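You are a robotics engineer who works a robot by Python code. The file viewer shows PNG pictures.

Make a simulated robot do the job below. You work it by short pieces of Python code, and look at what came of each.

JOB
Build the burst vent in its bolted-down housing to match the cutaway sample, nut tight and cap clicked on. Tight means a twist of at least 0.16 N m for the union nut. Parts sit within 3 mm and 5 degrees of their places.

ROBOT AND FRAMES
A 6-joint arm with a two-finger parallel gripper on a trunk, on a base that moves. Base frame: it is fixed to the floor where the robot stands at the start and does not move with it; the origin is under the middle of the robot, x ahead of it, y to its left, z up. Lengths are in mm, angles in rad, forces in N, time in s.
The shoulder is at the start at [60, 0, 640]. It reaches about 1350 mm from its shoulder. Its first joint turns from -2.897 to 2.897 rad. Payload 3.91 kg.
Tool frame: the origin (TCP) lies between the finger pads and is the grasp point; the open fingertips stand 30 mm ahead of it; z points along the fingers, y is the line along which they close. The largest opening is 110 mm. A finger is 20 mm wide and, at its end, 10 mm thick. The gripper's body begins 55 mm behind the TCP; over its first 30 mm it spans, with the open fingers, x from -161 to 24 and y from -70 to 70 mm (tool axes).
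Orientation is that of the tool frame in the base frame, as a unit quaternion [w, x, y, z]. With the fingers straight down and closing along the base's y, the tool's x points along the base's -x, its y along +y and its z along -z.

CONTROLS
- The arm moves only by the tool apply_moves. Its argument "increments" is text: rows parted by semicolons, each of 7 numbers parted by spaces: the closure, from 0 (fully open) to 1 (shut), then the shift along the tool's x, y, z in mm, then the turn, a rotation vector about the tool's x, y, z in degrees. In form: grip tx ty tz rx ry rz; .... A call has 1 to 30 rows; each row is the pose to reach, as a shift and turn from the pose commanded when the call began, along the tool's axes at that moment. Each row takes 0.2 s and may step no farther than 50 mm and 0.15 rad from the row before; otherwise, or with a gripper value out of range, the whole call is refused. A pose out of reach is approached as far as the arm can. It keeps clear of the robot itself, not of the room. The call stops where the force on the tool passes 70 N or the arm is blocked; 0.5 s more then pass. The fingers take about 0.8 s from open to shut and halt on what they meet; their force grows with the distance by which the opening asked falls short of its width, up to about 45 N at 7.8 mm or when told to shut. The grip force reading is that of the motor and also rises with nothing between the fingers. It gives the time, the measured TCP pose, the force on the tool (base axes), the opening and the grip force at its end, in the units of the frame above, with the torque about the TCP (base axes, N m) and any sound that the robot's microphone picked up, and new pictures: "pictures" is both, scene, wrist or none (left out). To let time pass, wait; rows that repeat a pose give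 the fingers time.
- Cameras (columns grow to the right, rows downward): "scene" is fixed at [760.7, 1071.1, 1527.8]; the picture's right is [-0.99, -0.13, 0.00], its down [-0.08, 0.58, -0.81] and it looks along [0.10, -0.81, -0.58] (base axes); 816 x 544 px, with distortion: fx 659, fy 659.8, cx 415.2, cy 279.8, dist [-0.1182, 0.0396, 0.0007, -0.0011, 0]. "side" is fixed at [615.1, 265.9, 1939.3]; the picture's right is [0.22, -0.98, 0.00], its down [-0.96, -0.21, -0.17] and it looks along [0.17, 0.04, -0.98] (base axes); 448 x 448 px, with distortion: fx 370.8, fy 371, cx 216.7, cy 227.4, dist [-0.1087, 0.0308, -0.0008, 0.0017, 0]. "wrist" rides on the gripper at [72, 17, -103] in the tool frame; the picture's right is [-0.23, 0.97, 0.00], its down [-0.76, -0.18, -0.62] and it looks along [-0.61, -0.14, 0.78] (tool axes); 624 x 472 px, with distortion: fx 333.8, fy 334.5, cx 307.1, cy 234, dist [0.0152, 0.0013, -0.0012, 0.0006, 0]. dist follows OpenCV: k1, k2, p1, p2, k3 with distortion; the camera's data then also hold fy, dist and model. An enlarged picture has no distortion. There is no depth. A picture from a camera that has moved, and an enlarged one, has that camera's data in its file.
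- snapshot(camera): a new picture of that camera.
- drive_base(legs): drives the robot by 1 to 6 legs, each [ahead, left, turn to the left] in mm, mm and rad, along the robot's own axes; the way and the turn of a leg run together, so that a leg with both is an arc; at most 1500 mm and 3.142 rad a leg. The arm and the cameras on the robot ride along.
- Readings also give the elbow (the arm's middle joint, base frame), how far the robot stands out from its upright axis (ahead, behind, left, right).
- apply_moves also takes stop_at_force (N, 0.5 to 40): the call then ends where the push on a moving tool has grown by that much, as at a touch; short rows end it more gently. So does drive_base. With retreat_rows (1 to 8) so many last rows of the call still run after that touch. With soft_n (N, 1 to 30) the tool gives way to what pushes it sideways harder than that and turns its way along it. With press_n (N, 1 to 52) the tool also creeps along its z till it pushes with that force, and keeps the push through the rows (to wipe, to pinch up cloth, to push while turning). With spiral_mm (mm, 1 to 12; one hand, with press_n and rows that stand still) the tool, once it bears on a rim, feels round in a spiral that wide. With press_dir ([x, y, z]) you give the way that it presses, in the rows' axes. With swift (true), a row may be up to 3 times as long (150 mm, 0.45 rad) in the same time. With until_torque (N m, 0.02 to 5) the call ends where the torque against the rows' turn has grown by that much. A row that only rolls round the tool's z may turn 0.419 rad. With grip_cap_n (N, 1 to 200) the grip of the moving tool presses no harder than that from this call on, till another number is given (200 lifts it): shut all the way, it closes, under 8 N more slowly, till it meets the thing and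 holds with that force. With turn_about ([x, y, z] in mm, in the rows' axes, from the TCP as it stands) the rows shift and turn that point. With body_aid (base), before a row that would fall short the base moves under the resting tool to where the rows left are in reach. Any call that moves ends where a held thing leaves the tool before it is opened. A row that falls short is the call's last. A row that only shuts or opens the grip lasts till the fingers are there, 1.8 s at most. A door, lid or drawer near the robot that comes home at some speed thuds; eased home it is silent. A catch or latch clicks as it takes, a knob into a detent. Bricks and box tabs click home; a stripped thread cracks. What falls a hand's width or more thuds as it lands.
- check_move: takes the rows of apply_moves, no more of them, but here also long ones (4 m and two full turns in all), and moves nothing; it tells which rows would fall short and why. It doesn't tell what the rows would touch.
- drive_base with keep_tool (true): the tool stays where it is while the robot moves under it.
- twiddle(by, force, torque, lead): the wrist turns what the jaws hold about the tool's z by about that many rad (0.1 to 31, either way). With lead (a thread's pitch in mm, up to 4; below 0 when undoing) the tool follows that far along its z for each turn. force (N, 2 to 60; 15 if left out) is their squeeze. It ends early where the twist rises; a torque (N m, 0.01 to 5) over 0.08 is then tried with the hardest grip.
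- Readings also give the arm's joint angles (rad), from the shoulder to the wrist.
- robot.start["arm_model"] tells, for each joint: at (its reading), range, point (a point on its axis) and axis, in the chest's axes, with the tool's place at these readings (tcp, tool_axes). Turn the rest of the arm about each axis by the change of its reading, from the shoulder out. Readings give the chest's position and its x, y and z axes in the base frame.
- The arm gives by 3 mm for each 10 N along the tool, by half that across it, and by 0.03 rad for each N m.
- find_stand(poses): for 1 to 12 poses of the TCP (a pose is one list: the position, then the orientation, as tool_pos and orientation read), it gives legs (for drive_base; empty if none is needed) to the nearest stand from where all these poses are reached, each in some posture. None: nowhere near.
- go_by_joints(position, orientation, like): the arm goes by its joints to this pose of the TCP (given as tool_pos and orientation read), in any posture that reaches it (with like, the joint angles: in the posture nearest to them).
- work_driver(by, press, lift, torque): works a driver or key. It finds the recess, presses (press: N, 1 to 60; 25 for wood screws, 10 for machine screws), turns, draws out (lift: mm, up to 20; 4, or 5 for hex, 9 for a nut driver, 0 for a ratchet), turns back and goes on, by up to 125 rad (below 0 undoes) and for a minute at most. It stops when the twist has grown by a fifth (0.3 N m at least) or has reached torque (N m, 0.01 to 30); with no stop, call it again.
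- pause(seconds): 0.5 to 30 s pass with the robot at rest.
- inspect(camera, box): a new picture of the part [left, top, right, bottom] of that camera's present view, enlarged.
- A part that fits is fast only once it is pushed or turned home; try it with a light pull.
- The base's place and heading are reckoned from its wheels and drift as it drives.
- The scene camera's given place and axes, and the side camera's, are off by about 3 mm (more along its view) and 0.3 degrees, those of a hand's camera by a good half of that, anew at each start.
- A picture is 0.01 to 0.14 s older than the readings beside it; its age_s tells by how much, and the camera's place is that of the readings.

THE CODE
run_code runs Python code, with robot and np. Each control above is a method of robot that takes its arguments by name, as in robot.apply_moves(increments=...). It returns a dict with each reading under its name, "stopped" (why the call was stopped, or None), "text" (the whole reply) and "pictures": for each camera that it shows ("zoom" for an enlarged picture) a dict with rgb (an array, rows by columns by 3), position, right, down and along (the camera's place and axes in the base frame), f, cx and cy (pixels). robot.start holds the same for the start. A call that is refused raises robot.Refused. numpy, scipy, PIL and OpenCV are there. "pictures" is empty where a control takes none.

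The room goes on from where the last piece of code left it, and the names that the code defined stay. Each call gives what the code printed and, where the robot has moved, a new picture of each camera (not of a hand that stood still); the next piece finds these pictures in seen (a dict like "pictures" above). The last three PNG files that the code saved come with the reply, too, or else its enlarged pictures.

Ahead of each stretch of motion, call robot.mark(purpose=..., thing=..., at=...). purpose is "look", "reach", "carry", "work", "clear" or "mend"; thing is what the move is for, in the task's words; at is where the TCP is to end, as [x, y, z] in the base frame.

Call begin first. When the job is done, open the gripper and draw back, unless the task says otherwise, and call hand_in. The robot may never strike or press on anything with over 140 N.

Request:
begin()

```text
The code runs in /workdir/runs/start0.
clock: 0.0
tool_pos: [547.2, 169.4, 1123.3]
orientation: [0.0, 0.0, 1.0, 0.0]
wrist_force: [-0.3, 0.2, -0.7]
wrist_torque: [-0.02, 0.02, 0.01]
width: 110.0
grip_force: 0.0
joint angles: [-0.335, -0.126, 0.0, 1.604, 0.0, 1.662, 0.335]
elbow: [33.7, -5.5, 1231.6]
robot x, y, heading: [3.6, -0.4, 0.0]
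stands out: [710.0, 305.0, 305.0, 305.0]
chest position: [60.5, -0.4, 637.7]
chest axes: [[1.0, 0.0, -0.0023], [0.0, 1.0, -0.0005], [0.0023, 0.0005, 1.0]]
at 0 s; pictures: scene, wrist, side
```

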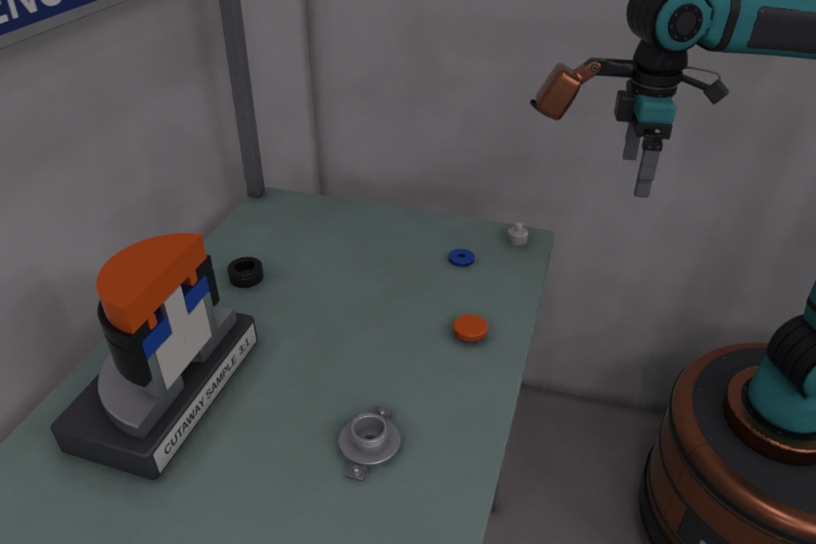

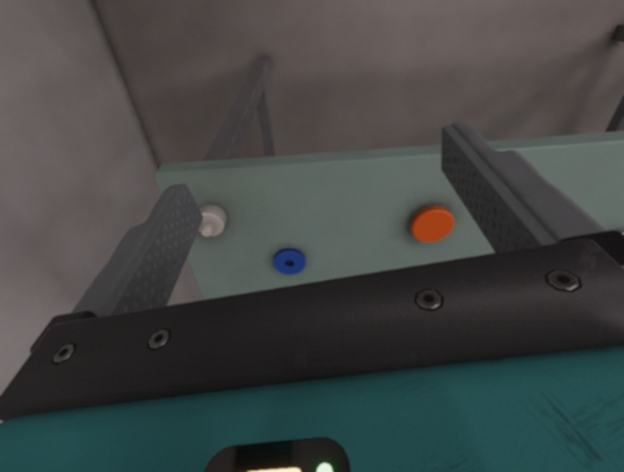

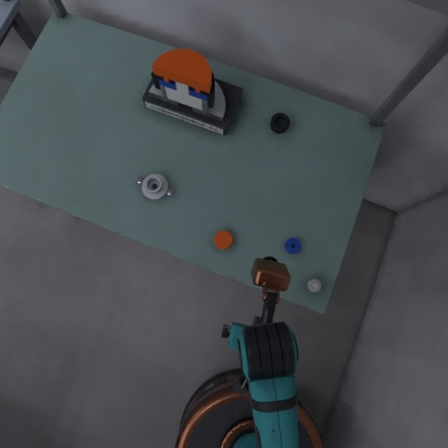

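```python
from PIL import Image
import cv2, json
print({k:(v if k not in('pictures',) else None) for k,v in robot.start.items()})
def sv(rgb,name): Image.fromarray(np.asarray(rgb).astype(np.uint8)).save(name)
r=robot.inspect(camera='scene',box=[40,220,290,490]); z_s=r['pictures']['zoom']; sv(z_s['rgb'],'a.png')
print(r['text']); print({k:v for k,v in z_s.items() if k!='rgb'}, z_s['rgb'].shape)
r=robot.inspect(camera='side',box=[135,35,250,145]); z_t=r['pictures']['zoom']; sv(z_t['rgb'],'b.png')
r=robot.inspect(camera='side',box=[200,200,340,320]); sv(r['pictures']['zoom']['rgb'],'c.png')
```

```text
{'stopped': None, 'text': 'clock: 0.0\ntool_pos: [547.2, 169.4, 1123.3]\norientation: [0.0, 0.0, 1.0, 0.0]\nwrist_force: [-0.3, 0.2, -0.7]\nwrist_torque: [-0.02, 0.02, 0.01]\nwidth: 110.0\ngrip_force: 0.0\njoint angles: [-0.335, -0.126, 0.0, 1.604, 0.0, 1.662, 0.335]\nelbow: [33.7, -5.5, 1231.6]\nrobot x, y, heading: [3.6, -0.4, 0.0]\nstands out: [710.0, 305.0, 305.0, 305.0]\nchest position: [60.5, -0.4, 637.7]\nchest axes: [[1.0, 0.0, -0.0023], [0.0, 1.0, -0.0005], [0.0023, 0.0005, 1.0]]', 'clock': 0.0, 'tool_pos': [547.2, 169.4, 1123.3], 'orientation': [0.0, 0.0, 1.0, 0.0], 'wrist_force': [-0.3, 0.2, -0.7], 'wrist_torque': [-0.02, 0.02, 0.01], 'width': 110.0, 'grip_force': 0.0, 'joint angles': [-0.335, -0.126, 0.0, 1.604, 0.0, 1.662, 0.335], 'elbow': [33.7, -5.5, 1231.6], 'robot x, y, heading': [3.6, -0.4, 0.0], 'stands out': [710.0, 305.0, 305.0, 305.0], 'chest position': [60.5, -0.4, 637.7], 'chest axes': [[1.0, 0.0, -0.0023], [0.0, 1.0, -0.0005], [0.0023, 0.0005, 1.0]], 'pictures': None, 'arm_model': {'at': [-0.33563, -0.12514, 0.0, 1.60448, -0.00052, 1.66086, 0.3358], 'range': [[-2.86234, 2.86234], [-1.46608, 2.05949], [0.0, 0.0], [0.03491, 2.56563], [-2.86234, 2.86234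], [-2.00713, 2.00713], [-3.00197, 3.00197]], 'point': [[-1.1, -0.2, -149.3], [-1.5, -0.3, 0.7], [-22.8, -7.7, 177.1], [-29.4, -9.8, 594.5], [131.1, 46.2, 657.0], [480.9, 168.2, 691.8], [481.2, 168.2, 621.8]], 'axis': [[0.0023, 0.0005, -1.0], [-0.3293, 0.9442, -0.0003], [0.0, 0.0, 0.0], [-0.3293, 0.9442, -0.0003], [0.94, 0.3279, 0.0937], [-0.3293, 0.9442, -0.0008], [0.0038, 0.0005, -1.0]], 'slides': [False, False, False, False, False, False, False], 'tcp': [481.7, 168.3, 486.8], 'tool_axes': [[-1.0, 0.0002, -0.0038], [0.0002, 1.0, 0.0005], [0.0038, 0.0005, -1.0]]}}
1.92 times; it has an f, cx and cy of its own
{'position': array([ 760.7, 1071.1, 1527.8]), 'right': array([-0.9917, -0.1288,  0.    ]), 'down': array([-0.0752,  0.5788, -0.812 ]), 'along': array([ 0.1046, -0.8052, -0.5837]), 'f': 1267.8, 'cx': 868.3, 'cy': 119.4, 'age_s': 0.023} (542, 816, 3)
at 0 s; pictures: a.png, b.png, c.png
```

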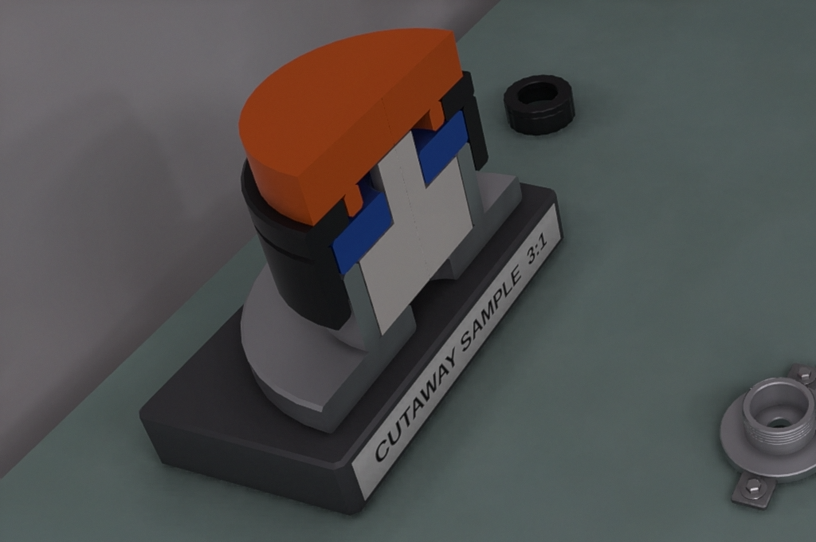

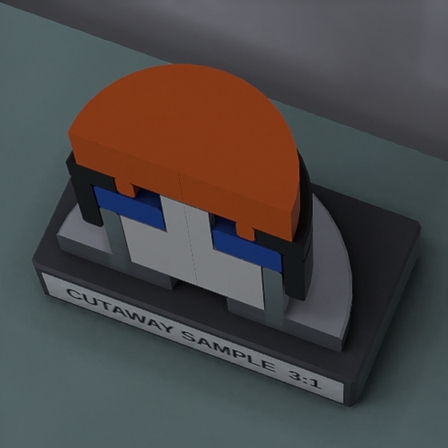

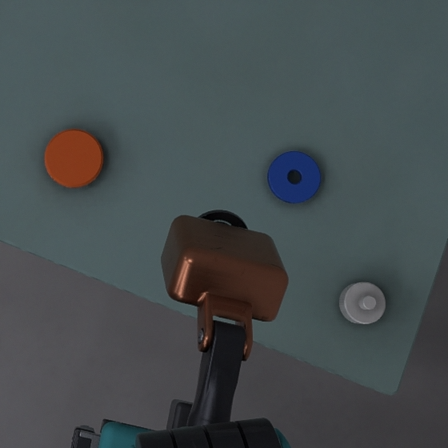

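```python
Z={}
def zoom(cam,cx,cy,half,name=None):
    if cam=='scene': box=[cx-half*1.5,cy-half,cx+half*1.5,cy+half]
    elif cam=='side': box=[cx-half,cy-half,cx+half,cy+half]
    else: box=[cx-half*1.322,cy-half,cx+half*1.322,cy+half]
    r=robot.inspect(camera=cam,box=[int(round(b)) for b in box]); p=r['pictures']['zoom']
    if name: Z[name]=p
    return p
sc={'plug':(518,235),'disc':(461,257),'cap':(470,328),'nut':(245,271),'hous':(369,440)}
sd={'plug':(314,285),'disc':(293,245),'cap':(223,239),'nut':(280,123),'hous':(154,186)}
for k in sc:
    zoom('scene',*sc[k],44,'sc_'+k); zoom('side',*sd[k],36,'sd_'+k)
def crop(p,h):
    im=p['rgb']; H,W=im.shape[:2]; return im[H//2-h:H//2+h,W//2-h:W//2+h]
row=[cv2.resize(crop(Z['sc_'+k],140),(560,560),interpolation=cv2.INTER_CUBIC) for k in ['plug','disc','cap','nut']]
g=lambda im:(255*(im/255.)**0.7).astype(np.uint8)
sv(g(np.vstack([np.hstack(row[:2]),np.hstack(row[2:])])),'a.png')
row=[cv2.resize(crop(Z['sd_'+k],100),(500,500),interpolation=cv2.INTER_CUBIC) for k in ['plug','disc','cap','nut']]
sv(g(np.vstack([np.hstack(row[:2]),np.hstack(row[2:])])),'b.png')
sv(g(np.hstack([Z['sc_hous']['rgb'][:540],cv2.resize(Z['sd_hous']['rgb'],(540,540))])),'c.png')
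for k in Z: print(k,Z[k]['rgb'].shape,Z[k]['f'],Z[k]['cx'],Z[k]['cy'],Z[k]['along'])
```

```text
sc_plug (542, 816, 3) 4018.2 -224.8 546.6 [ 0.1046 -0.8052 -0.5837]
sd_plug (448, 448, 3) 2230.7 -369.5 -128.3 [ 0.1696  0.0378 -0.9848]
sc_disc (542, 816, 3) 4042.5 125.1 411.4 [ 0.1046 -0.8052 -0.5837]
sd_disc (448, 448, 3) 2268.8 -246.8 114.5 [ 0.1696  0.0378 -0.9848]
sc_cap (542, 816, 3) 4038.5 69.5 -26.0 [ 0.1046 -0.8052 -0.5837]
sd_cap (448, 448, 3) 2302.6 184.8 151.4 [ 0.1696  0.0378 -0.9848]
sc_nut (542, 816, 3) 3976.3 1446.2 325.1 [ 0.1046 -0.8052 -0.5837]
sd_nut (448, 448, 3) 2222.7 -161.7 858.9 [ 0.1696  0.0378 -0.9848]
sc_hous (542, 816, 3) 3955.7 688.6 -699.1 [ 0.1046 -0.8052 -0.5837]
sd_hous (448, 448, 3) 2266.1 611.3 479.6 [ 0.1696  0.0378 -0.9848]
at 0 s; pictures: a.png, b.png, c.png
```

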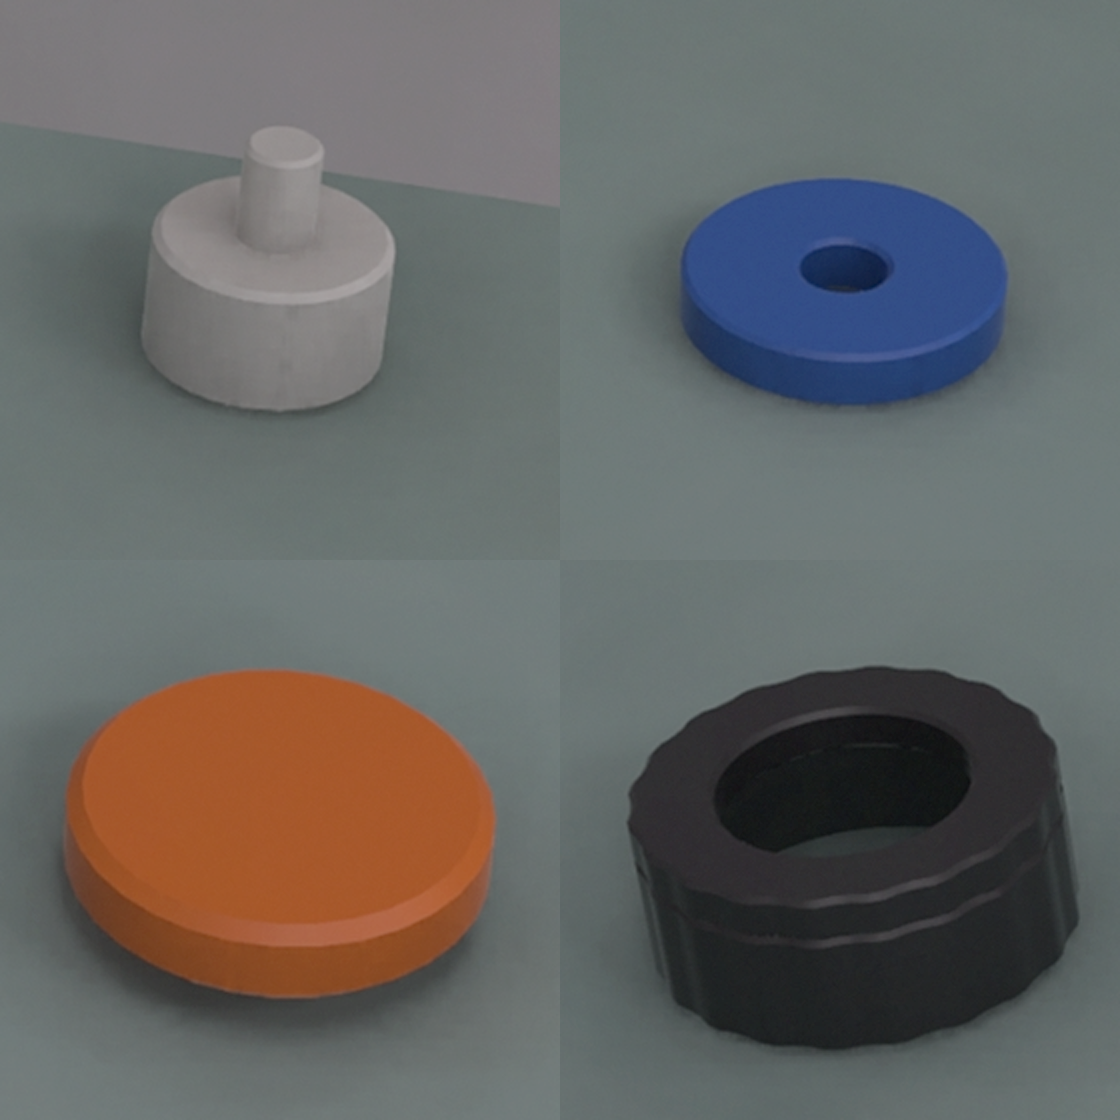

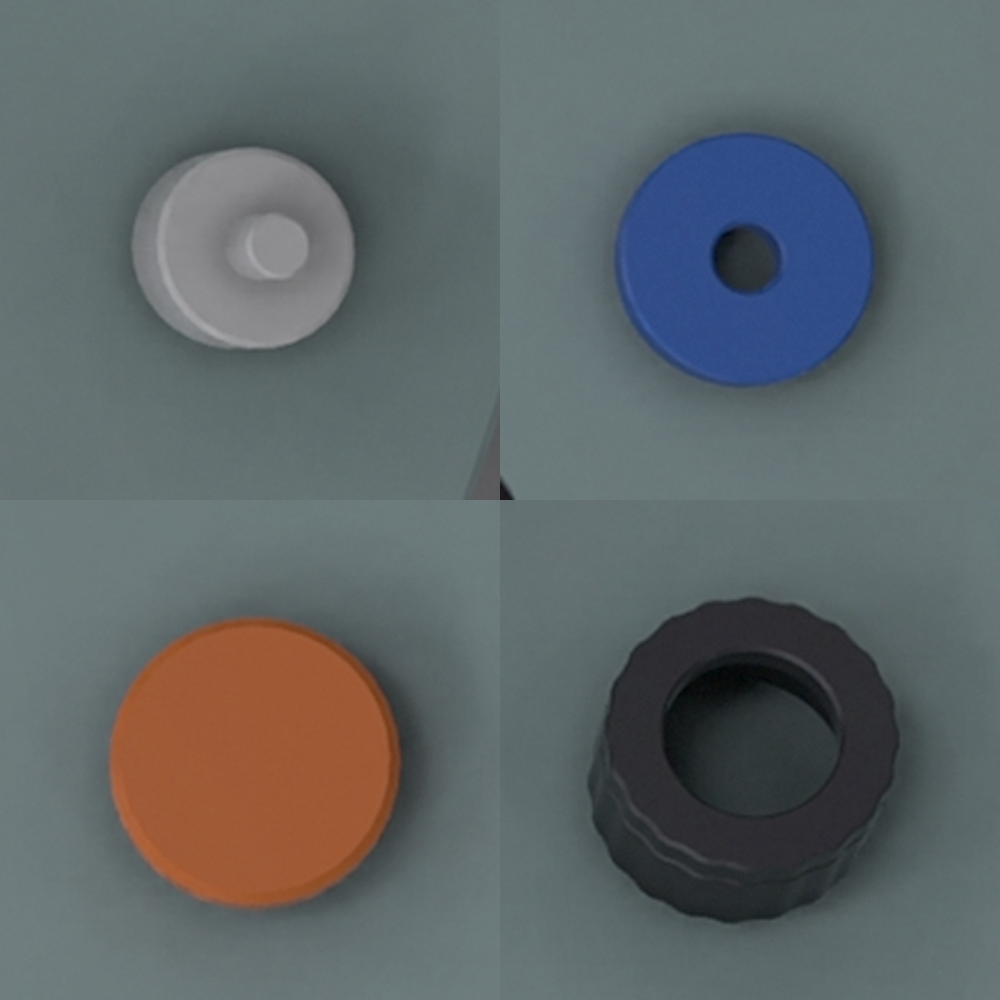

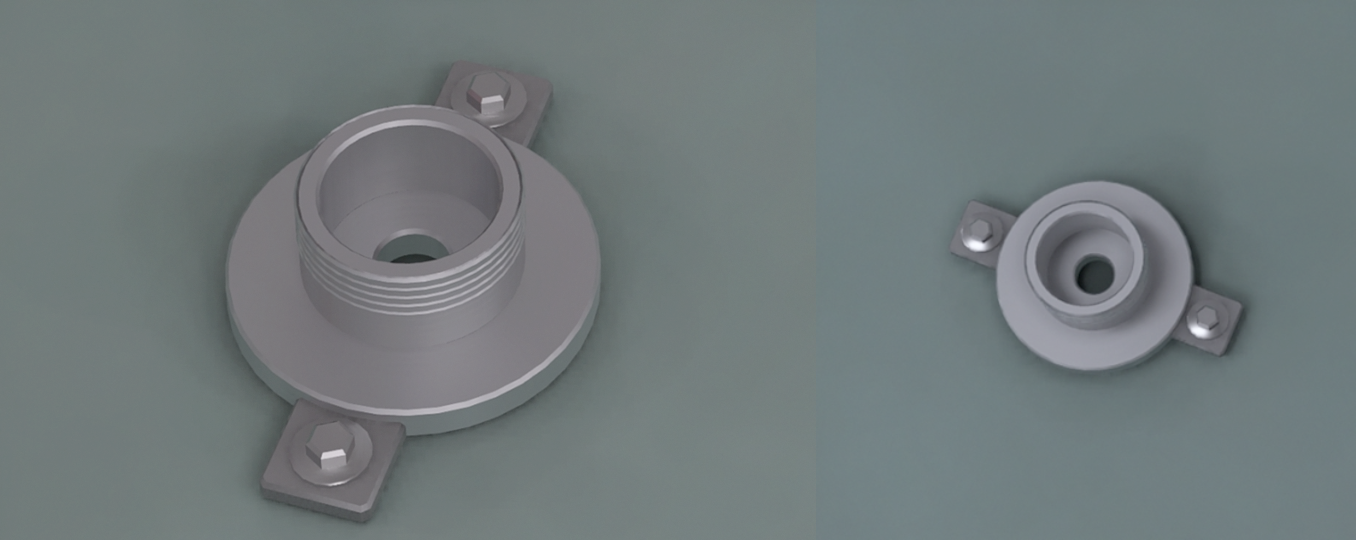

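```python
def axes(p):
    R=np.array([p['right'],p['down'],p['along']],float)
    U,_,Vt=np.linalg.svd(R); return U@Vt
def ray(p,u,v):
    d=axes(p).T@np.array([(u-p['cx'])/p['f'],(v-p['cy'])/p['f'],1.]); return np.array(p['position'],float),d/np.linalg.norm(d)
def proj(p,X):
    Y=(np.atleast_2d(X)-np.array(p['position']))@axes(p).T
    return np.c_[Y[:,0]/Y[:,2]*p['f']+p['cx'],Y[:,1]/Y[:,2]*p['f']+p['cy']]
def tri(rays):
    A=np.zeros((3,3));b=np.zeros(3)
    for o,d in rays:
        M=np.eye(3)-np.outer(d,d);A+=M;b+=M@o
    X=np.linalg.solve(A,b)
    return X,[np.linalg.norm(np.cross(X-o,d)) for o,d in rays]
def onz(p,u,v,z):
    o,d=ray(p,u,v); return o+d*(z-o[2])/d[2]
s1=lambda x,y:(408-140+(x%560)/2,271-140+(y%560)/2)
s2=lambda x,y:(124+(x%500)/2.5,124+(y%500)/2.5)
obs={'plug':[((286,146),(277,245)),((274,238),(255,248))],'disc':[((845,266),(747,258))],'cap':[((279,797),(255,761))],'nut':[((843,782),(752,732))]}
for k,l in obs.items():
    for a,b in l:
        X,e=tri([ray(Z['sc_'+k],*s1(*a)),ray(Z['sd_'+k],*s2(*b))]); print(k,X.round(1),np.round(e,1))
X,e=tri([ray(Z['sc_hous'],410,190),ray(Z['sd_hous'],(1085-816)*448/540,257*448/540)]); print(X,e)
```

```text
plug [699.7  -3.2 895.3] [4.6 4.6]
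plug [699.8  -3.6 878.6] [4.9 4.9]
disc [800.2  76.6 867.1] [5. 5.]
cap [772.3 279.6 875.2] [5.3 5.3]
nut [1167.2  187.3  886.7] [5.2 5.2]
[887.24749968 516.7064537  888.69201573] [np.float64(4.766564893118505), np.float64(4.766564893118649)]
at 0 s; pictures: none, as the robot has not moved
```

```python
wr={'plug':(211,221),'disc':(289,261),'cap':(432,224)}
for k in wr: zoom('wrist',*wr[k],40,'w0_'+k)
row=[crop(Z['w0_'+k],200) for k in wr]
sv(g(np.hstack(row)),'a.png')
p=zoom('scene',642,160,50,'sc_fing0'); sv(g(p['rgb']),'b.png')
r=robot.inspect(camera='wrist',box=[0,0,624,472]); p=r['pictures']['zoom']; Z['w0_full']=p; sv(g(cv2.resize(p['rgb'],None,fx=2,fy=2,interpolation=cv2.INTER_CUBIC)),'c.png')
print({k:v for k,v in p.items() if k!='rgb'}); print(r.keys())
r=robot.snapshot(camera='wrist'); print({k:v for k,v in r['pictures']['wrist'].items() if k!='rgb'})
```

```text
{'position': array([ 475.3,  185.9, 1226.5]), 'right': array([ 2.274e-01,  9.738e-01, -6.000e-04]), 'down': array([ 0.7611, -0.1774,  0.624 ]), 'along': array([ 0.6075, -0.1424, -0.7815]), 'f': 336.5, 'cx': 307.7, 'cy': 232.9, 'age_s': 0.018}
dict_keys(['stopped', 'text', '1.01 times; it has an f, cx and cy of its own', 'pictures'])
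{'position': array([ 475.3,  185.9, 1226.5]), 'right': array([ 2.274e-01,  9.738e-01, -6.000e-04]), 'down': array([ 0.7611, -0.1774,  0.624 ]), 'along': array([ 0.6075, -0.1424, -0.7815]), 'f': 333.8, 'cx': 307.1, 'cy': 234.0, 'fy': 334.5, 'dist': array([ 0.0152,  0.0013, -0.0012,  0.0006,  0.    ]), 'model': 'radial', 'age_s': 0.018}
at 0 s; pictures: a.png, b.png, c.png
```

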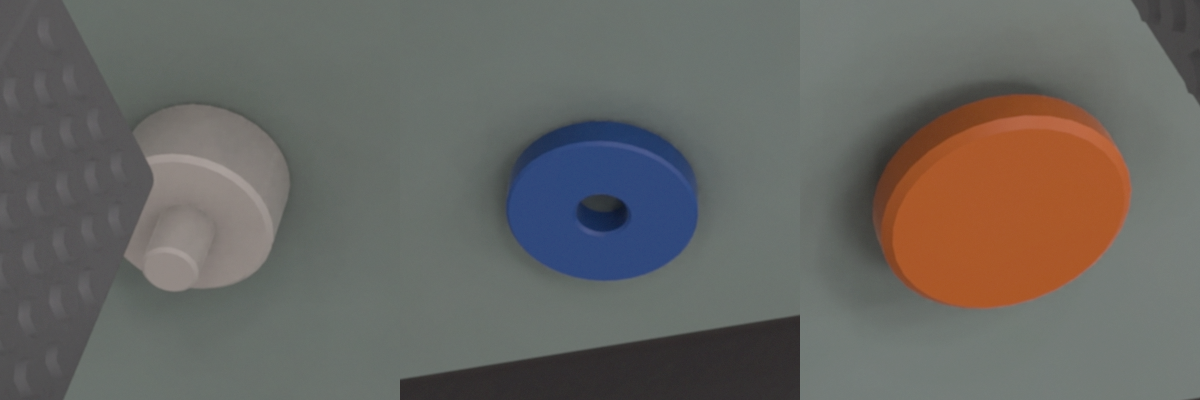

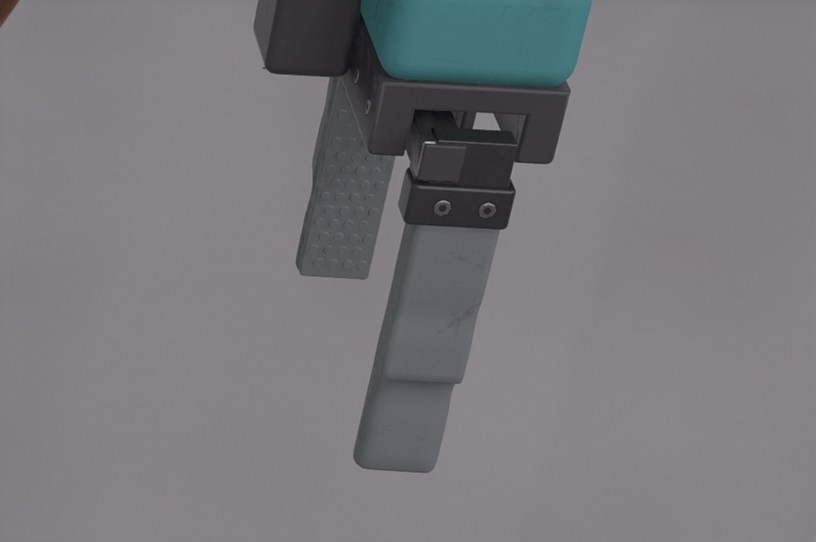

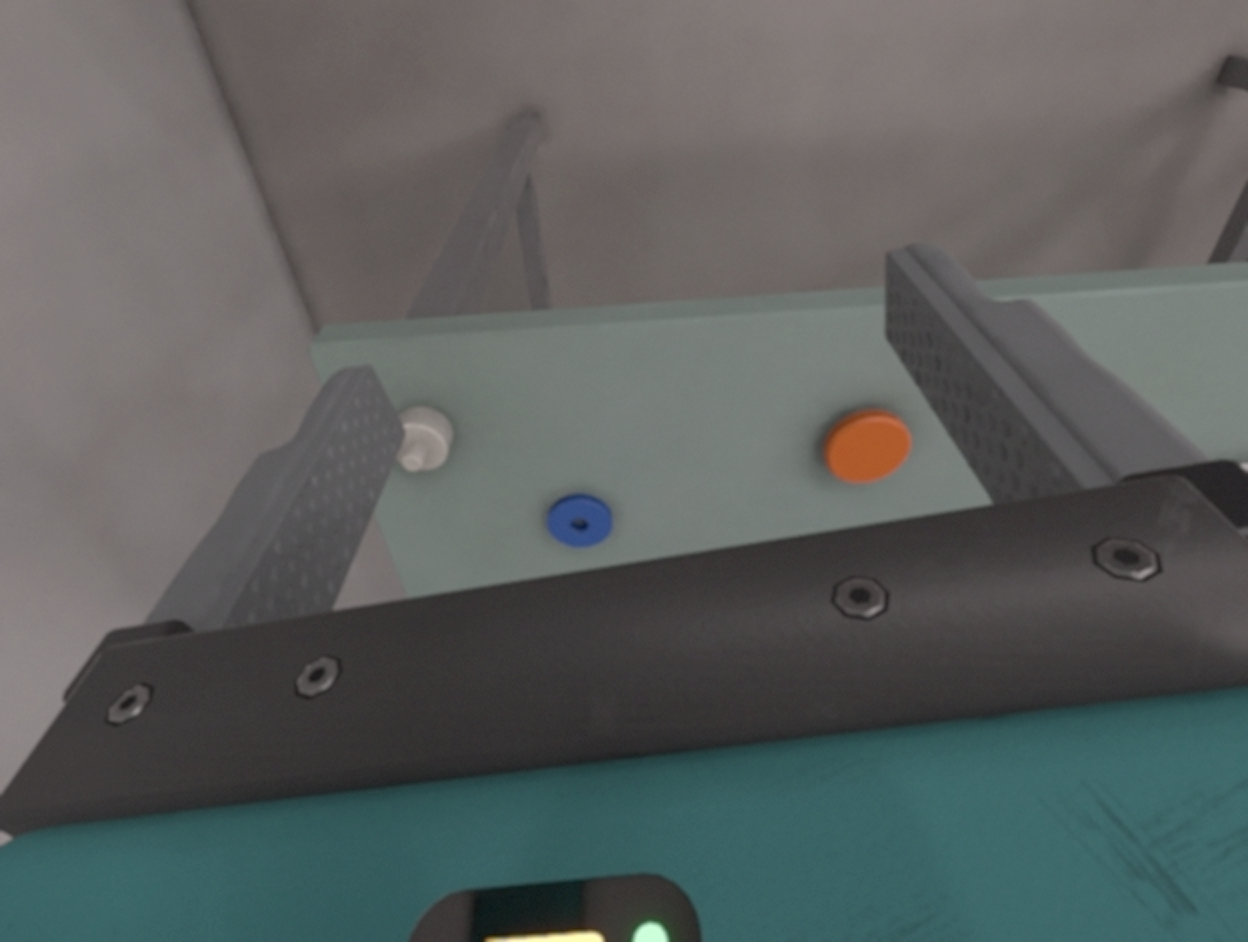

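```python
from scipy.spatial.transform import Rotation as Rot
from scipy.optimize import least_squares
def q2R(q): return Rot.from_quat([q[1],q[2],q[3],q[0]]).as_matrix()
P0=np.array(robot.start['tool_pos']); R0=q2R(robot.start['orientation'])
for k in Z:
    Z[k]['cam']={'sc':'scene','sd':'side'}.get(k[:2],'wrist')
CAL={'scene':np.zeros(6),'side':np.zeros(6),'wrist':np.zeros(6)}
def corr(p,cal=None):
    c=(cal or CAL)[p['cam']]; A=axes(p)
    q=dict(p); A2=Rot.from_rotvec(np.radians(c[3:])).as_matrix().T@A
    q['position']=np.array(p['position'])+A.T@c[:3]; q['right'],q['down'],q['along']=A2; return q
s3=lambda x,y:(112+x%400,36+y)
OBS=[('plugtop','sc_plug',s1(286,146)),('plugtop','sd_plug',s2(277,245)),('plugtop','w0_plug',s3(170,270)),
('disc','sc_disc',s1(845,265)),('disc','sd_disc',s2(747,258)),('disc','w0_disc',s3(602,214)),
('cap','sc_cap',s1(279,795)),('cap','sd_cap',s2(255,761)),('cap','w0_cap',s3(1008,220)),
('nut','sc_nut',s1(843,782)),('nut','sd_nut',s2(752,732)),('hous','sc_hous',(410,189)),('hous','sd_hous',((1085-816)*448/540,257*448/540))]
KN=[(P0+R0@[0,-55,30],'sc_fing0',(335,278)),(P0+R0@[0,65,30],'sc_fing0',(395,471))]
for X,k,uv in KN: print(proj(Z[k],X),uv)
for s in(-55,55):
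  for x in(-10,10): print(s,x,proj(Z['w0_full'],P0+R0@[x,s,30])*2)
names=['plugtop','disc','cap','nut','hous']
x0=np.r_[np.zeros(18),[699.7,-3.2,895.3,800.2,76.6,867.1,772.3,279.6,875.2,1167.2,187.3,886.7,887,517,889]]
def res(x):
    cal={'scene':x[:6],'side':x[6:12],'wrist':x[12:18]}; pts=dict(zip(names,x[18:].reshape(-1,3)))
    r=[x[:6]/[2,2,4,.2,.2,.2],x[6:12]/[2,2,4,.2,.2,.2],x[12:18]/[1,1,2,.1,.1,.1]]
    for n,k,uv in OBS: r.append((proj(corr(Z[k],cal),pts[n])[0]-uv)/1.0)
    for X,k,uv in KN: r.append((proj(corr(Z[k],cal),X)[0]-uv)/3.0)
    return np.concatenate(r)
s=least_squares(res,x0); print(s.x[:18].reshape(3,6).round(2)); print(s.x[18:].reshape(-1,3).round(1)); print(s.fun.round(1))
C=np.linalg.inv(s.jac.T@s.jac); print(np.sqrt(np.diag(C))[18:].reshape(-1,3).round(1))
CAL={'scene':s.x[:6],'side':s.x[6:12],'wrist':s.x[12:18]}; PT=dict(zip(names,s.x[18:].reshape(-1,3)))
```

```text
[[344.76830592 277.39608196]] (335, 278)
[[407.7055164  470.15130317]] (395, 471)
-55 -10 [[406.47827929 432.57617876]]
-55 10 [[369.60779614 362.46779943]]
55 -10 [[870.32657204 340.56754651]]
55 10 [[870.59102612 254.19174105]]
[[ 0.97 -0.04 -1.52 -0.08  0.14 -0.19]
 [-0.66 -1.79  1.57  0.28 -0.1   0.  ]
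 [-0.38  0.65  1.8  -0.06 -0.04  0.02]]
[[ 700.9    2.7  898.9]
 [ 801.    82.1  870.8]
 [ 773.4  284.2  879.3]
 [1167.1  191.2  888.8]
 [ 887.7  520.   892.2]]
[ 0.5 -0.  -0.4 -0.4  0.7 -1.  -0.3 -0.9  0.4  1.4 -0.5  0.  -0.4  0.6
  0.9 -0.6 -0.4  0.2 -0.4 -0.2  0.1  0.6  0.2 -0.1  0.2  0.2 -0.1 -0.1
 -0.1  0.2  0.8  0.2  0.1 -1.4 -0.2  0.1 -0.1 -0.1 -0.   0.2 -0.2 -0.1
 -0.2  0.6 -0.6 -0.1 -0.1 -0.2]
[[0.9 1.6 1.5]
 [1.1 1.4 1.5]
 [1.  1.1 1.4]
 [2.1 1.6 2.1]
 [1.3 1.4 1.7]]
at 0 s; pictures: none, as the robot has not moved
```

```python
p=zoom('scene',180,330,90,'sc_samp'); p['cam']='scene'; sv(g(cv2.resize(p['rgb'][:,150:700],None,fx=2,fy=2,interpolation=cv2.INTER_CUBIC)),'a.png')
p=zoom('side',187,88,42,'sd_samp'); p['cam']='side'; sv(g(cv2.resize(p['rgb'],None,fx=2.5,fy=2.5,interpolation=cv2.INTER_CUBIC)),'b.png')
```

```text
at 0 s; pictures: a.png, b.png
```

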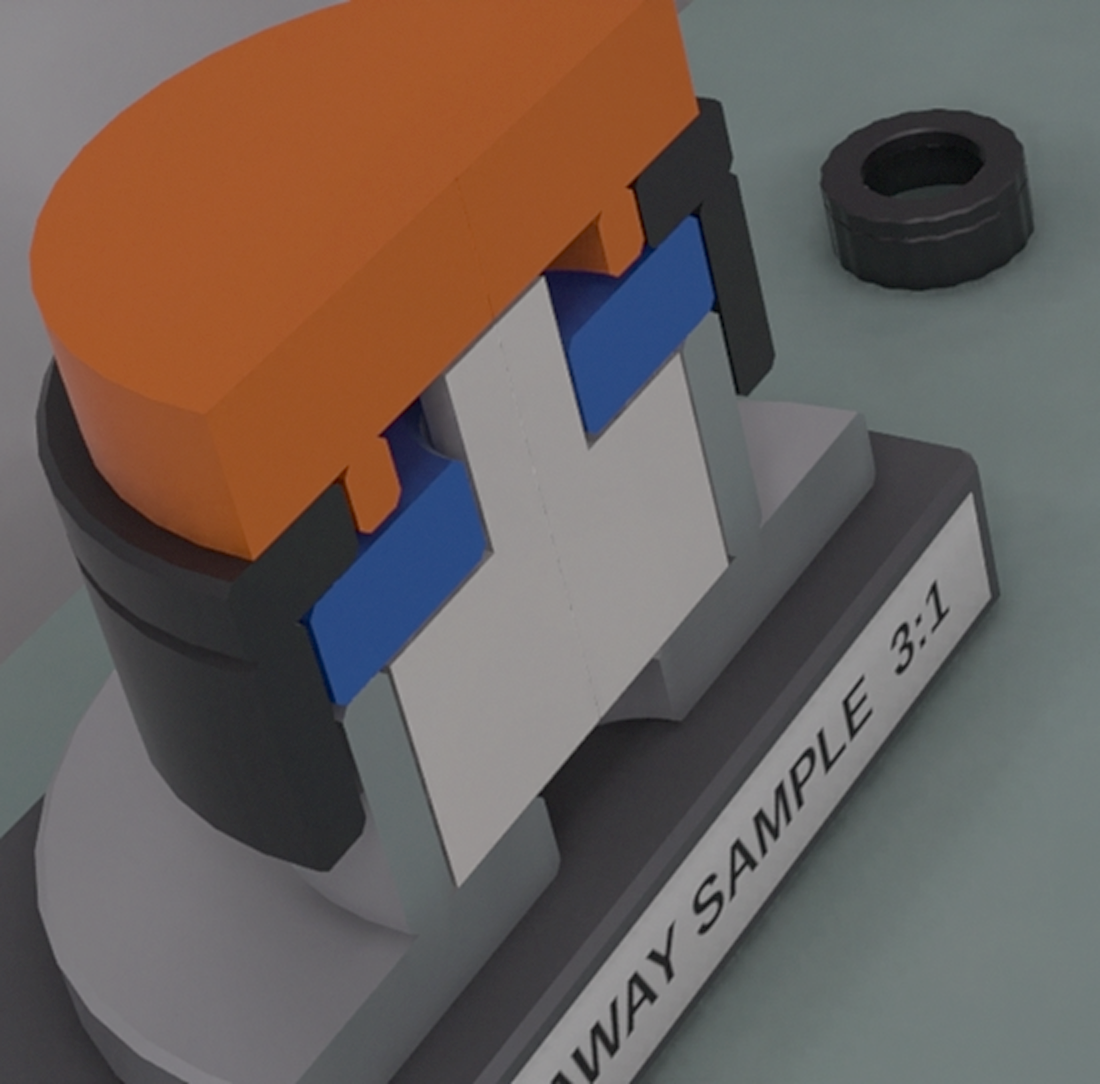

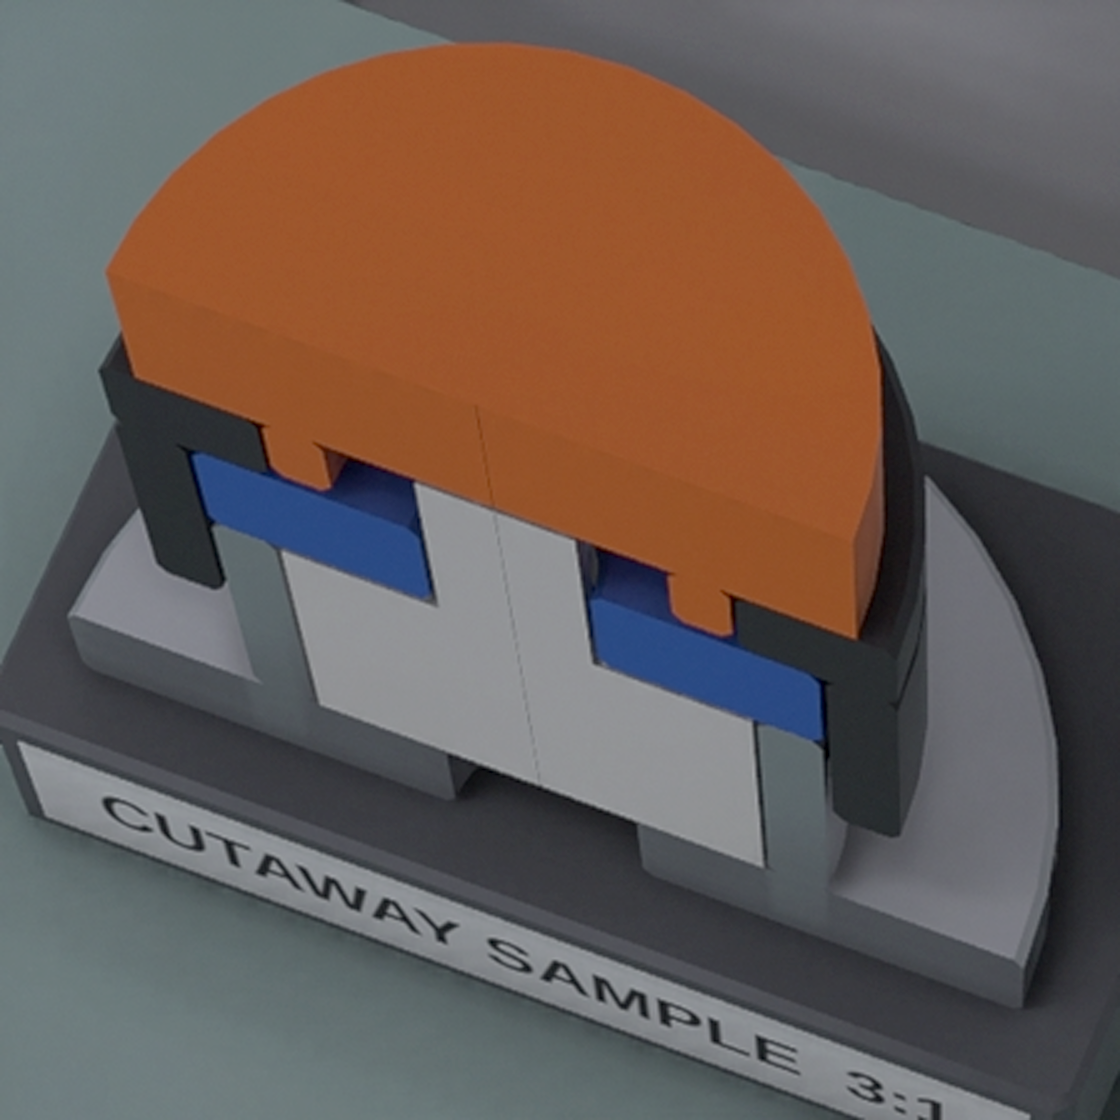

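```python
pa,pb=corr(Z['sc_samp']),corr(Z['sd_samp'])
prs=[((205,412),(108,270)),((251,560),(134,376)),((699,111),(858,639)),((457,886),(320,704)),((728,561),(764,866)),((861,414),(1022,959)),((447,373),(415,482)),((543,277),(577,540))]
XS=[]
for a,b in prs:
    X,e=tri([ray(pa,150+a[0]/2,a[1]/2),ray(pb,b[0]/2.5,b[1]/2.5)]);XS.append(X);print(X.round(1),np.round(e,2))
XS=np.array(XS); c=XS[:,:2].mean(0); u=np.linalg.svd(XS[:,:2]-c)[2][0]; u*=-np.sign(u[1]); print(u)
c0=(XS[3]+XS[4])/2; c0[:2]=c+u*((c0[:2]-c)@u)
S=12 # px per real mm
aa,bb=np.meshgrid(np.arange(-45*S,45*S)/S,np.arange(55*S,-15*S,-1)/S)
X=c0+3*aa[...,None]*np.r_[u,0]+3*bb[...,None]*np.array([0,0,1.])
uv=proj(pb,X.reshape(-1,3)).reshape(*aa.shape,2).astype(np.float32)
im=g(cv2.remap(pb['rgb'],uv[...,0],uv[...,1],cv2.INTER_CUBIC)).copy()
for t in range(-40,45,5):
    cv2.line(im,((t+45)*S,0),((t+45)*S,70*S),(255,255,0) if t%10==0 else (150,150,0),1); cv2.putText(im,str(t),((t+45)*S+2,14),0,.5,(255,255,255))
for t in range(-10,55,5):
    cv2.line(im,(0,(55-t)*S),(90*S,(55-t)*S),(255,255,0) if t%10==0 else (150,150,0),1); cv2.putText(im,str(t),(2,(55-t)*S-2),0,.5,(255,255,255))
sv(im,'a.png')
p=zoom('wrist',185,205,40,'w0_fl'); p['cam']='wrist'; p=zoom('wrist',455,150,40,'w0_fr'); p['cam']='wrist'
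ims=[]
for k,sg in(('w0_fl',-1),('w0_fr',1)):
    im=g(Z[k]['rgb']).copy()
    for x in(-10,10):
        for y,z in((55,30),(65,30),(55,0)):
            uv=proj(corr(Z[k]),P0+R0@[x,sg*y,z])[0]; cv2.circle(im,tuple(int(round(t)) for t in uv),2,(255,0,0),-1)
    ims.append(im)
sv(np.hstack(ims),'b.png')
```

```text
[1147.   560.1 1086.2] [0.19 0.19]
[1146.8  561.1 1050.5] [0.1 0.1]
[1121.4  400.4 1050.5] [0.09 0.09]
[1142.8  535.7  937.1] [0.03 0.03]
[1125.3  425.8  937.8] [0.01 0.01]
[1116.5  363.1  934.6] [0.72 0.72]
[1136.6  498.4 1049.2] [0.28 0.28]
[1131.7  462.6 1048.2] [0.23 0.23]
[-0.15432858 -0.98801958]
at 0 s; pictures: a.png, b.png
```

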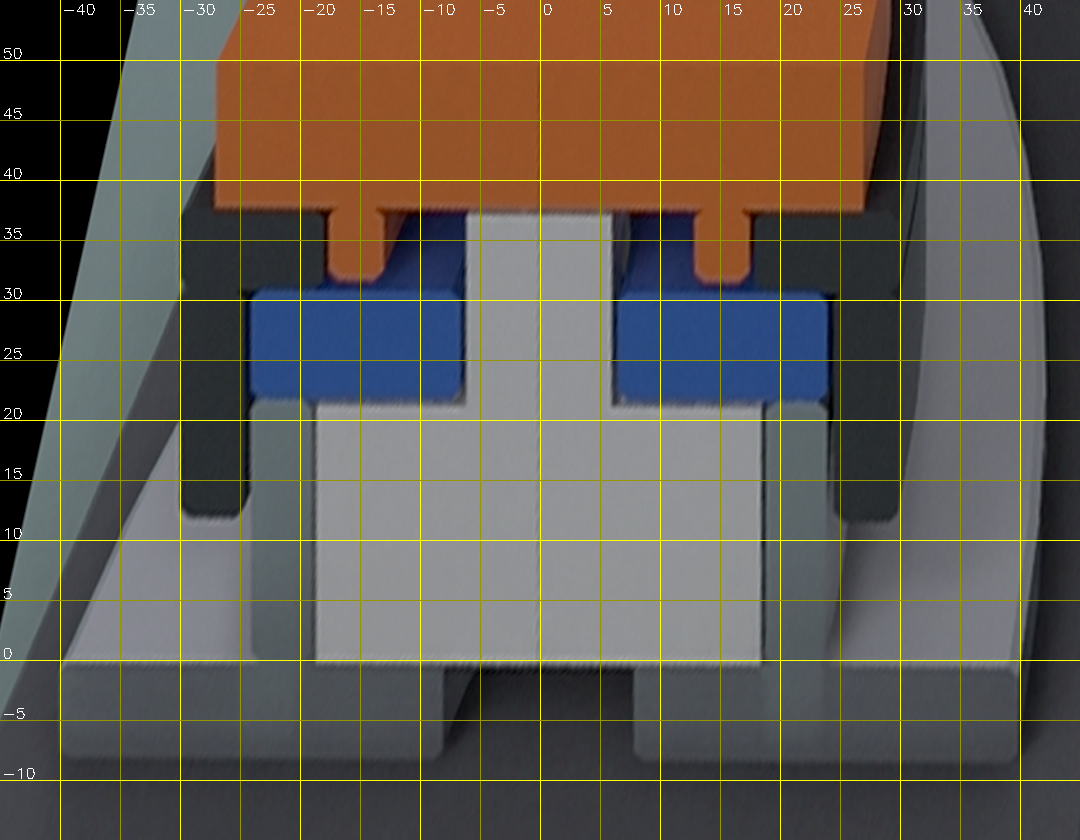

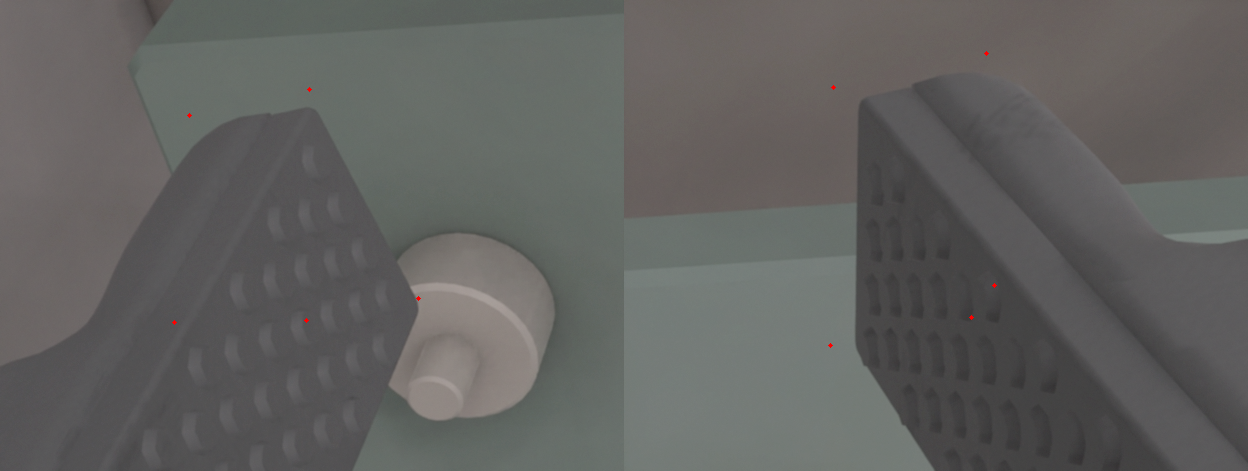

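```python
r=robot.inspect(camera='side',box=[0,0,448,448]); p=r['pictures']['zoom']; p['cam']='side'; Z['sd_full']=p
sv(g(cv2.resize(p['rgb'],None,fx=2,fy=2,interpolation=cv2.INTER_CUBIC)),'a.png')
ps=robot.snapshot(camera='side')['pictures']['side']; ps['cam']='side'
def und(p,u,v):
    K=np.array([[p['f'],0,p['cx']],[0,p['fy'],p['cy']],[0,0,1]])
    n=cv2.undistortPoints(np.array([[[u,v]]],float),K,np.array(p['dist']))[0,0]; return n[0]*p['f']+p['cx'],n[1]*p['f']+p['cy']
for nm,uv,z in[('corner',(397,212),0),('farwall',(365,200),0),('rwall',(340,385),0),('tab',(324,312),862),('tab',(0,185),862),('tab',(383,127),862),('tab',(55,13),862),('plinth',(224,134),910),('plinth',(243,89),910),('plinth',(143,100),910)]:
    print(nm,onz(corr(ps),*und(ps,*uv),z).round())
qd=[0,0,1,0]
poses=[[701,3,915]+qd,[801,82,893]+qd,[773,284,900]+qd,[1167,191,900]+qd,[1167,191,990]+qd,[888,520,920]+qd,[888,520,1000]+qd]
print(robot.find_stand(poses=poses)['text'])
```

```text
corner [1257. -597.    0.]
farwall [1284. -411.    0.]
rwall [ 302. -439.    0.]
tab [633. -43. 862.]
tab [ 791. 1006.  862.]
tab [1239. -135.  862.]
tab [1428. 1033.  862.]
plinth [1078.  350.  910.]
plinth [1237.  325.  910.]
plinth [1136.  616.  910.]
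legs: [[375.0, 150.0, 0.0]]
at 0 s; pictures: scene, wrist, side, a.png
```

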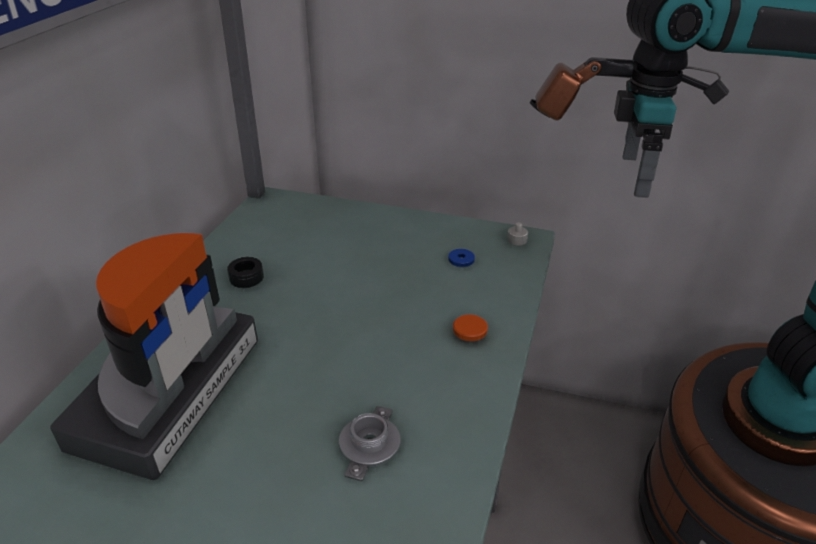

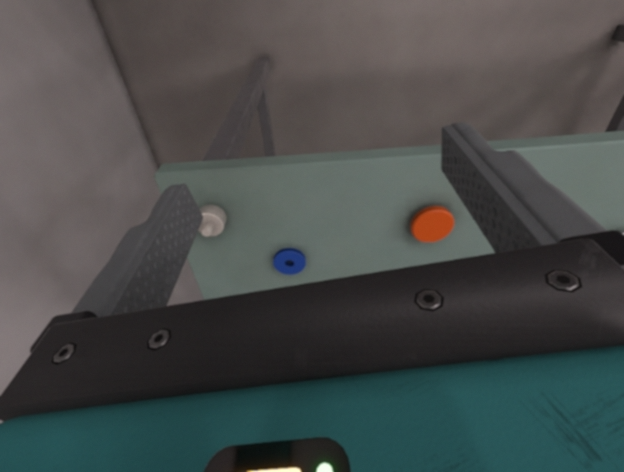

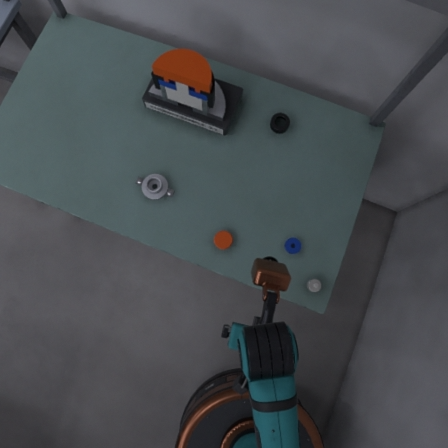

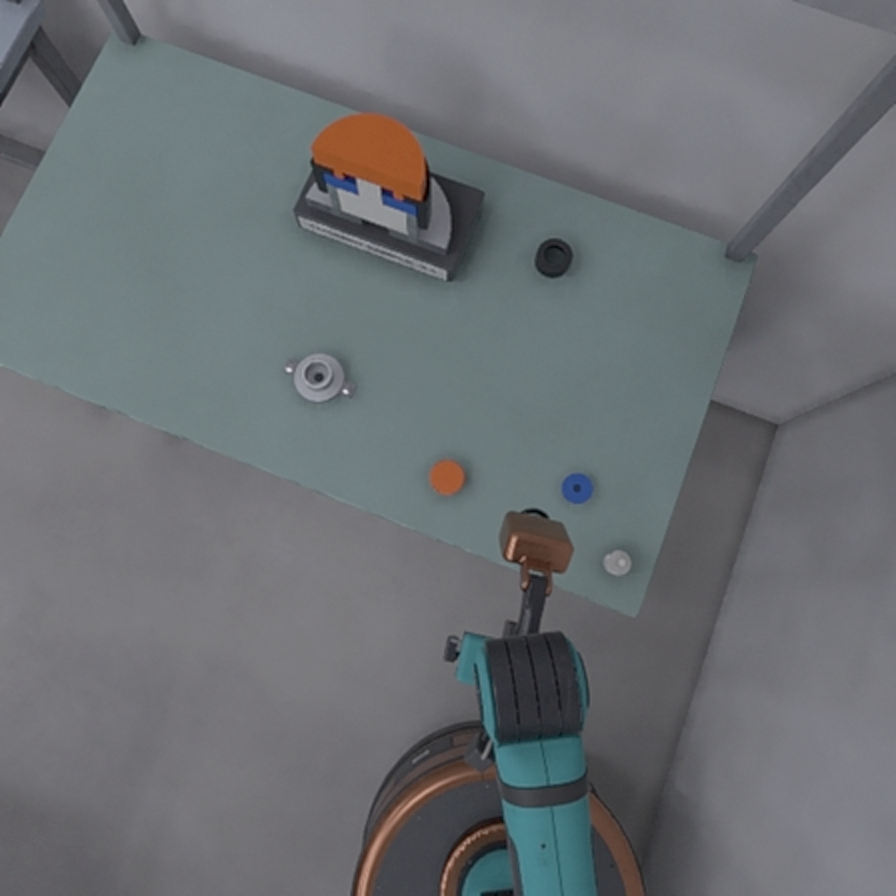

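```python
AM=robot.start['arm_model']
def fk(q,pts=False):
    T=np.eye(4);out=[]
    for i in range(7):
        a=np.array(AM['axis'][i]);pt=np.array(AM['point'][i]); out.append(T[:3,:3]@pt+T[:3,3])
        if np.linalg.norm(a)<.5: continue
        Rr=Rot.from_rotvec(a/np.linalg.norm(a)*(q[i]-AM['at'][i])).as_matrix();M=np.eye(4);M[:3,:3]=Rr;M[:3,3]=pt-Rr@pt;T=T@M
    P=T[:3,:3]@AM['tcp']+T[:3,3];R=T[:3,:3]@np.array(AM['tool_axes']).T
    return (P,R,np.array(out)) if pts else (P,R)
def Rdown(yaw_deg): return Rot.from_euler('z',yaw_deg,degrees=True).as_matrix()@np.diag([-1.,1,-1])
def ik(P,R,chest,q0=None):
    idx=[0,1,3,4,5,6]; q0=np.array(q0 if q0 is not None else AM['at'])
    def f(x):
        q=np.zeros(7);q[idx]=x;p,r=fk(q);return np.r_[(p+chest-P)/100,Rot.from_matrix(r@R.T).as_rotvec()]
    s=least_squares(f,q0[idx]);q=np.zeros(7);q[idx]=s.x;return q,np.linalg.norm(s.fun)
nrm=np.array([.988,-.150]); e0=np.array([633,-43])
for st in[(200,0),(240,0),(240,60),(280,0),(280,80)]:
    ch=np.array([60.5+st[0],st[1],637.7]);print(st,'base gap to table edge',round((e0-np.array(st))@nrm-305))
    for P,y in[([701,3,915],0),([1167,191,900],-50),([1167,191,970],-50),([888,520,920],0),([888,520,1020],0)]:
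        q,e=ik(np.array(P),Rdown(y),ch);pts=fk(q,True)[2]+ch
        seg=pts[1]+np.linspace(0,1,50)[:,None]*(pts[3]-pts[1]); d=np.hypot((seg[:,:2]-e0)@nrm,seg[:,2]-862).min()
        print('  ',P,q.round(2),round(e,3),'upper arm to edge',round(d))
```

```text
(200, 0) base gap to table edge 129
   [701, 3, 915] [-0.01 -0.24  0.    2.09 -0.    1.29  0.01] 0.0 upper arm to edge 407
   [1167, 191, 900] [-0.21  0.62  0.    1.03 -0.    1.5   1.08] 0.0 upper arm to edge 161
   [1167, 191, 970] [-0.21  0.63  0.    0.88 -0.    1.64  1.08] 0.0 upper arm to edge 155
   [888, 520, 920] [-0.69  0.39  0.    1.34  0.    1.41  0.69] 0.0 upper arm to edge 285
   [888, 520, 1020] [-0.69  0.4   0.    1.16  0.    1.59  0.69] 0.0 upper arm to edge 284
(240, 0) base gap to table edge 90
   [701, 3, 915] [-0.01 -0.31  0.    2.15 -0.    1.31  0.01] 0.0 upper arm to edge 379
   [1167, 191, 900] [-0.22  0.53  0.    1.16 -0.    1.45  1.09] 0.0 upper arm to edge 160
   [1167, 191, 970] [-0.22  0.54  0.    1.03 -0.    1.58  1.09] 0.0 upper arm to edge 159
   [888, 520, 920] [-0.72  0.34  0.    1.42  0.    1.38  0.72] 0.0 upper arm to edge 263
   [888, 520, 1020] [-0.72  0.34  0.    1.24  0.    1.56  0.72] 0.0 upper arm to edge 264
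(240, 60) base gap to table edge 99
   [701, 3, 915] [ 0.14 -0.3   0.    2.14 -0.    1.31 -0.14] 0.0 upper arm to edge 387
   [1167, 191, 900] [-0.15  0.51  0.    1.2  -0.    1.43  1.02] 0.0 upper arm to edge 172
   [1167, 191, 970] [-0.15  0.51  0.    1.07 -0.    1.56  1.02] 0.0 upper arm to edge 171
   [888, 520, 920] [-0.66  0.27  0.    1.52  0.    1.35  0.66] 0.0 upper arm to edge 281
   [888, 520, 1020] [-0.66  0.27  0.    1.34  0.    1.53  0.66] 0.0 upper arm to edge 283
(280, 0) base gap to table edge 50
   [701, 3, 915] [-0.01 -0.38  0.    2.2  -0.    1.33  0.01] 0.0 upper arm to edge 350
   [1167, 191, 900] [-0.23  0.46  0.    1.28 -0.    1.4   1.1 ] 0.0 upper arm to edge 153
   [1167, 191, 970] [-0.23  0.46  0.    1.16  0.    1.53  1.1 ] 0.0 upper arm to edge 154
   [888, 520, 920] [-0.76  0.29  0.    1.5   0.    1.36  0.76] 0.0 upper arm to edge 238
   [888, 520, 1020] [-0.76  0.28  0.    1.32  0.    1.54  0.76] 0.0 upper arm to edge 240
(280, 80) base gap to table edge 62
   [701, 3, 915] [ 0.21 -0.37  0.    2.19 -0.    1.33 -0.21] 0.0 upper arm to edge 360
   [1167, 191, 900] [-0.13  0.43  0.    1.32 -0.    1.39  1.01] 0.0 upper arm to edge 167
   [1167, 191, 970] [-0.13  0.43  0.    1.2  -0.    1.51  1.01] 0.0 upper arm to edge 169
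   [888, 520, 920] [-0.68  0.2   0.    1.61  0.    1.33  0.68] 0.0 upper arm to edge 262
   [888, 520, 1020] [-0.68  0.19  0.    1.45  0.    1.51  0.68] 0.0 upper arm to edge 264
at 0 s; pictures: none, as the robot has not moved
```

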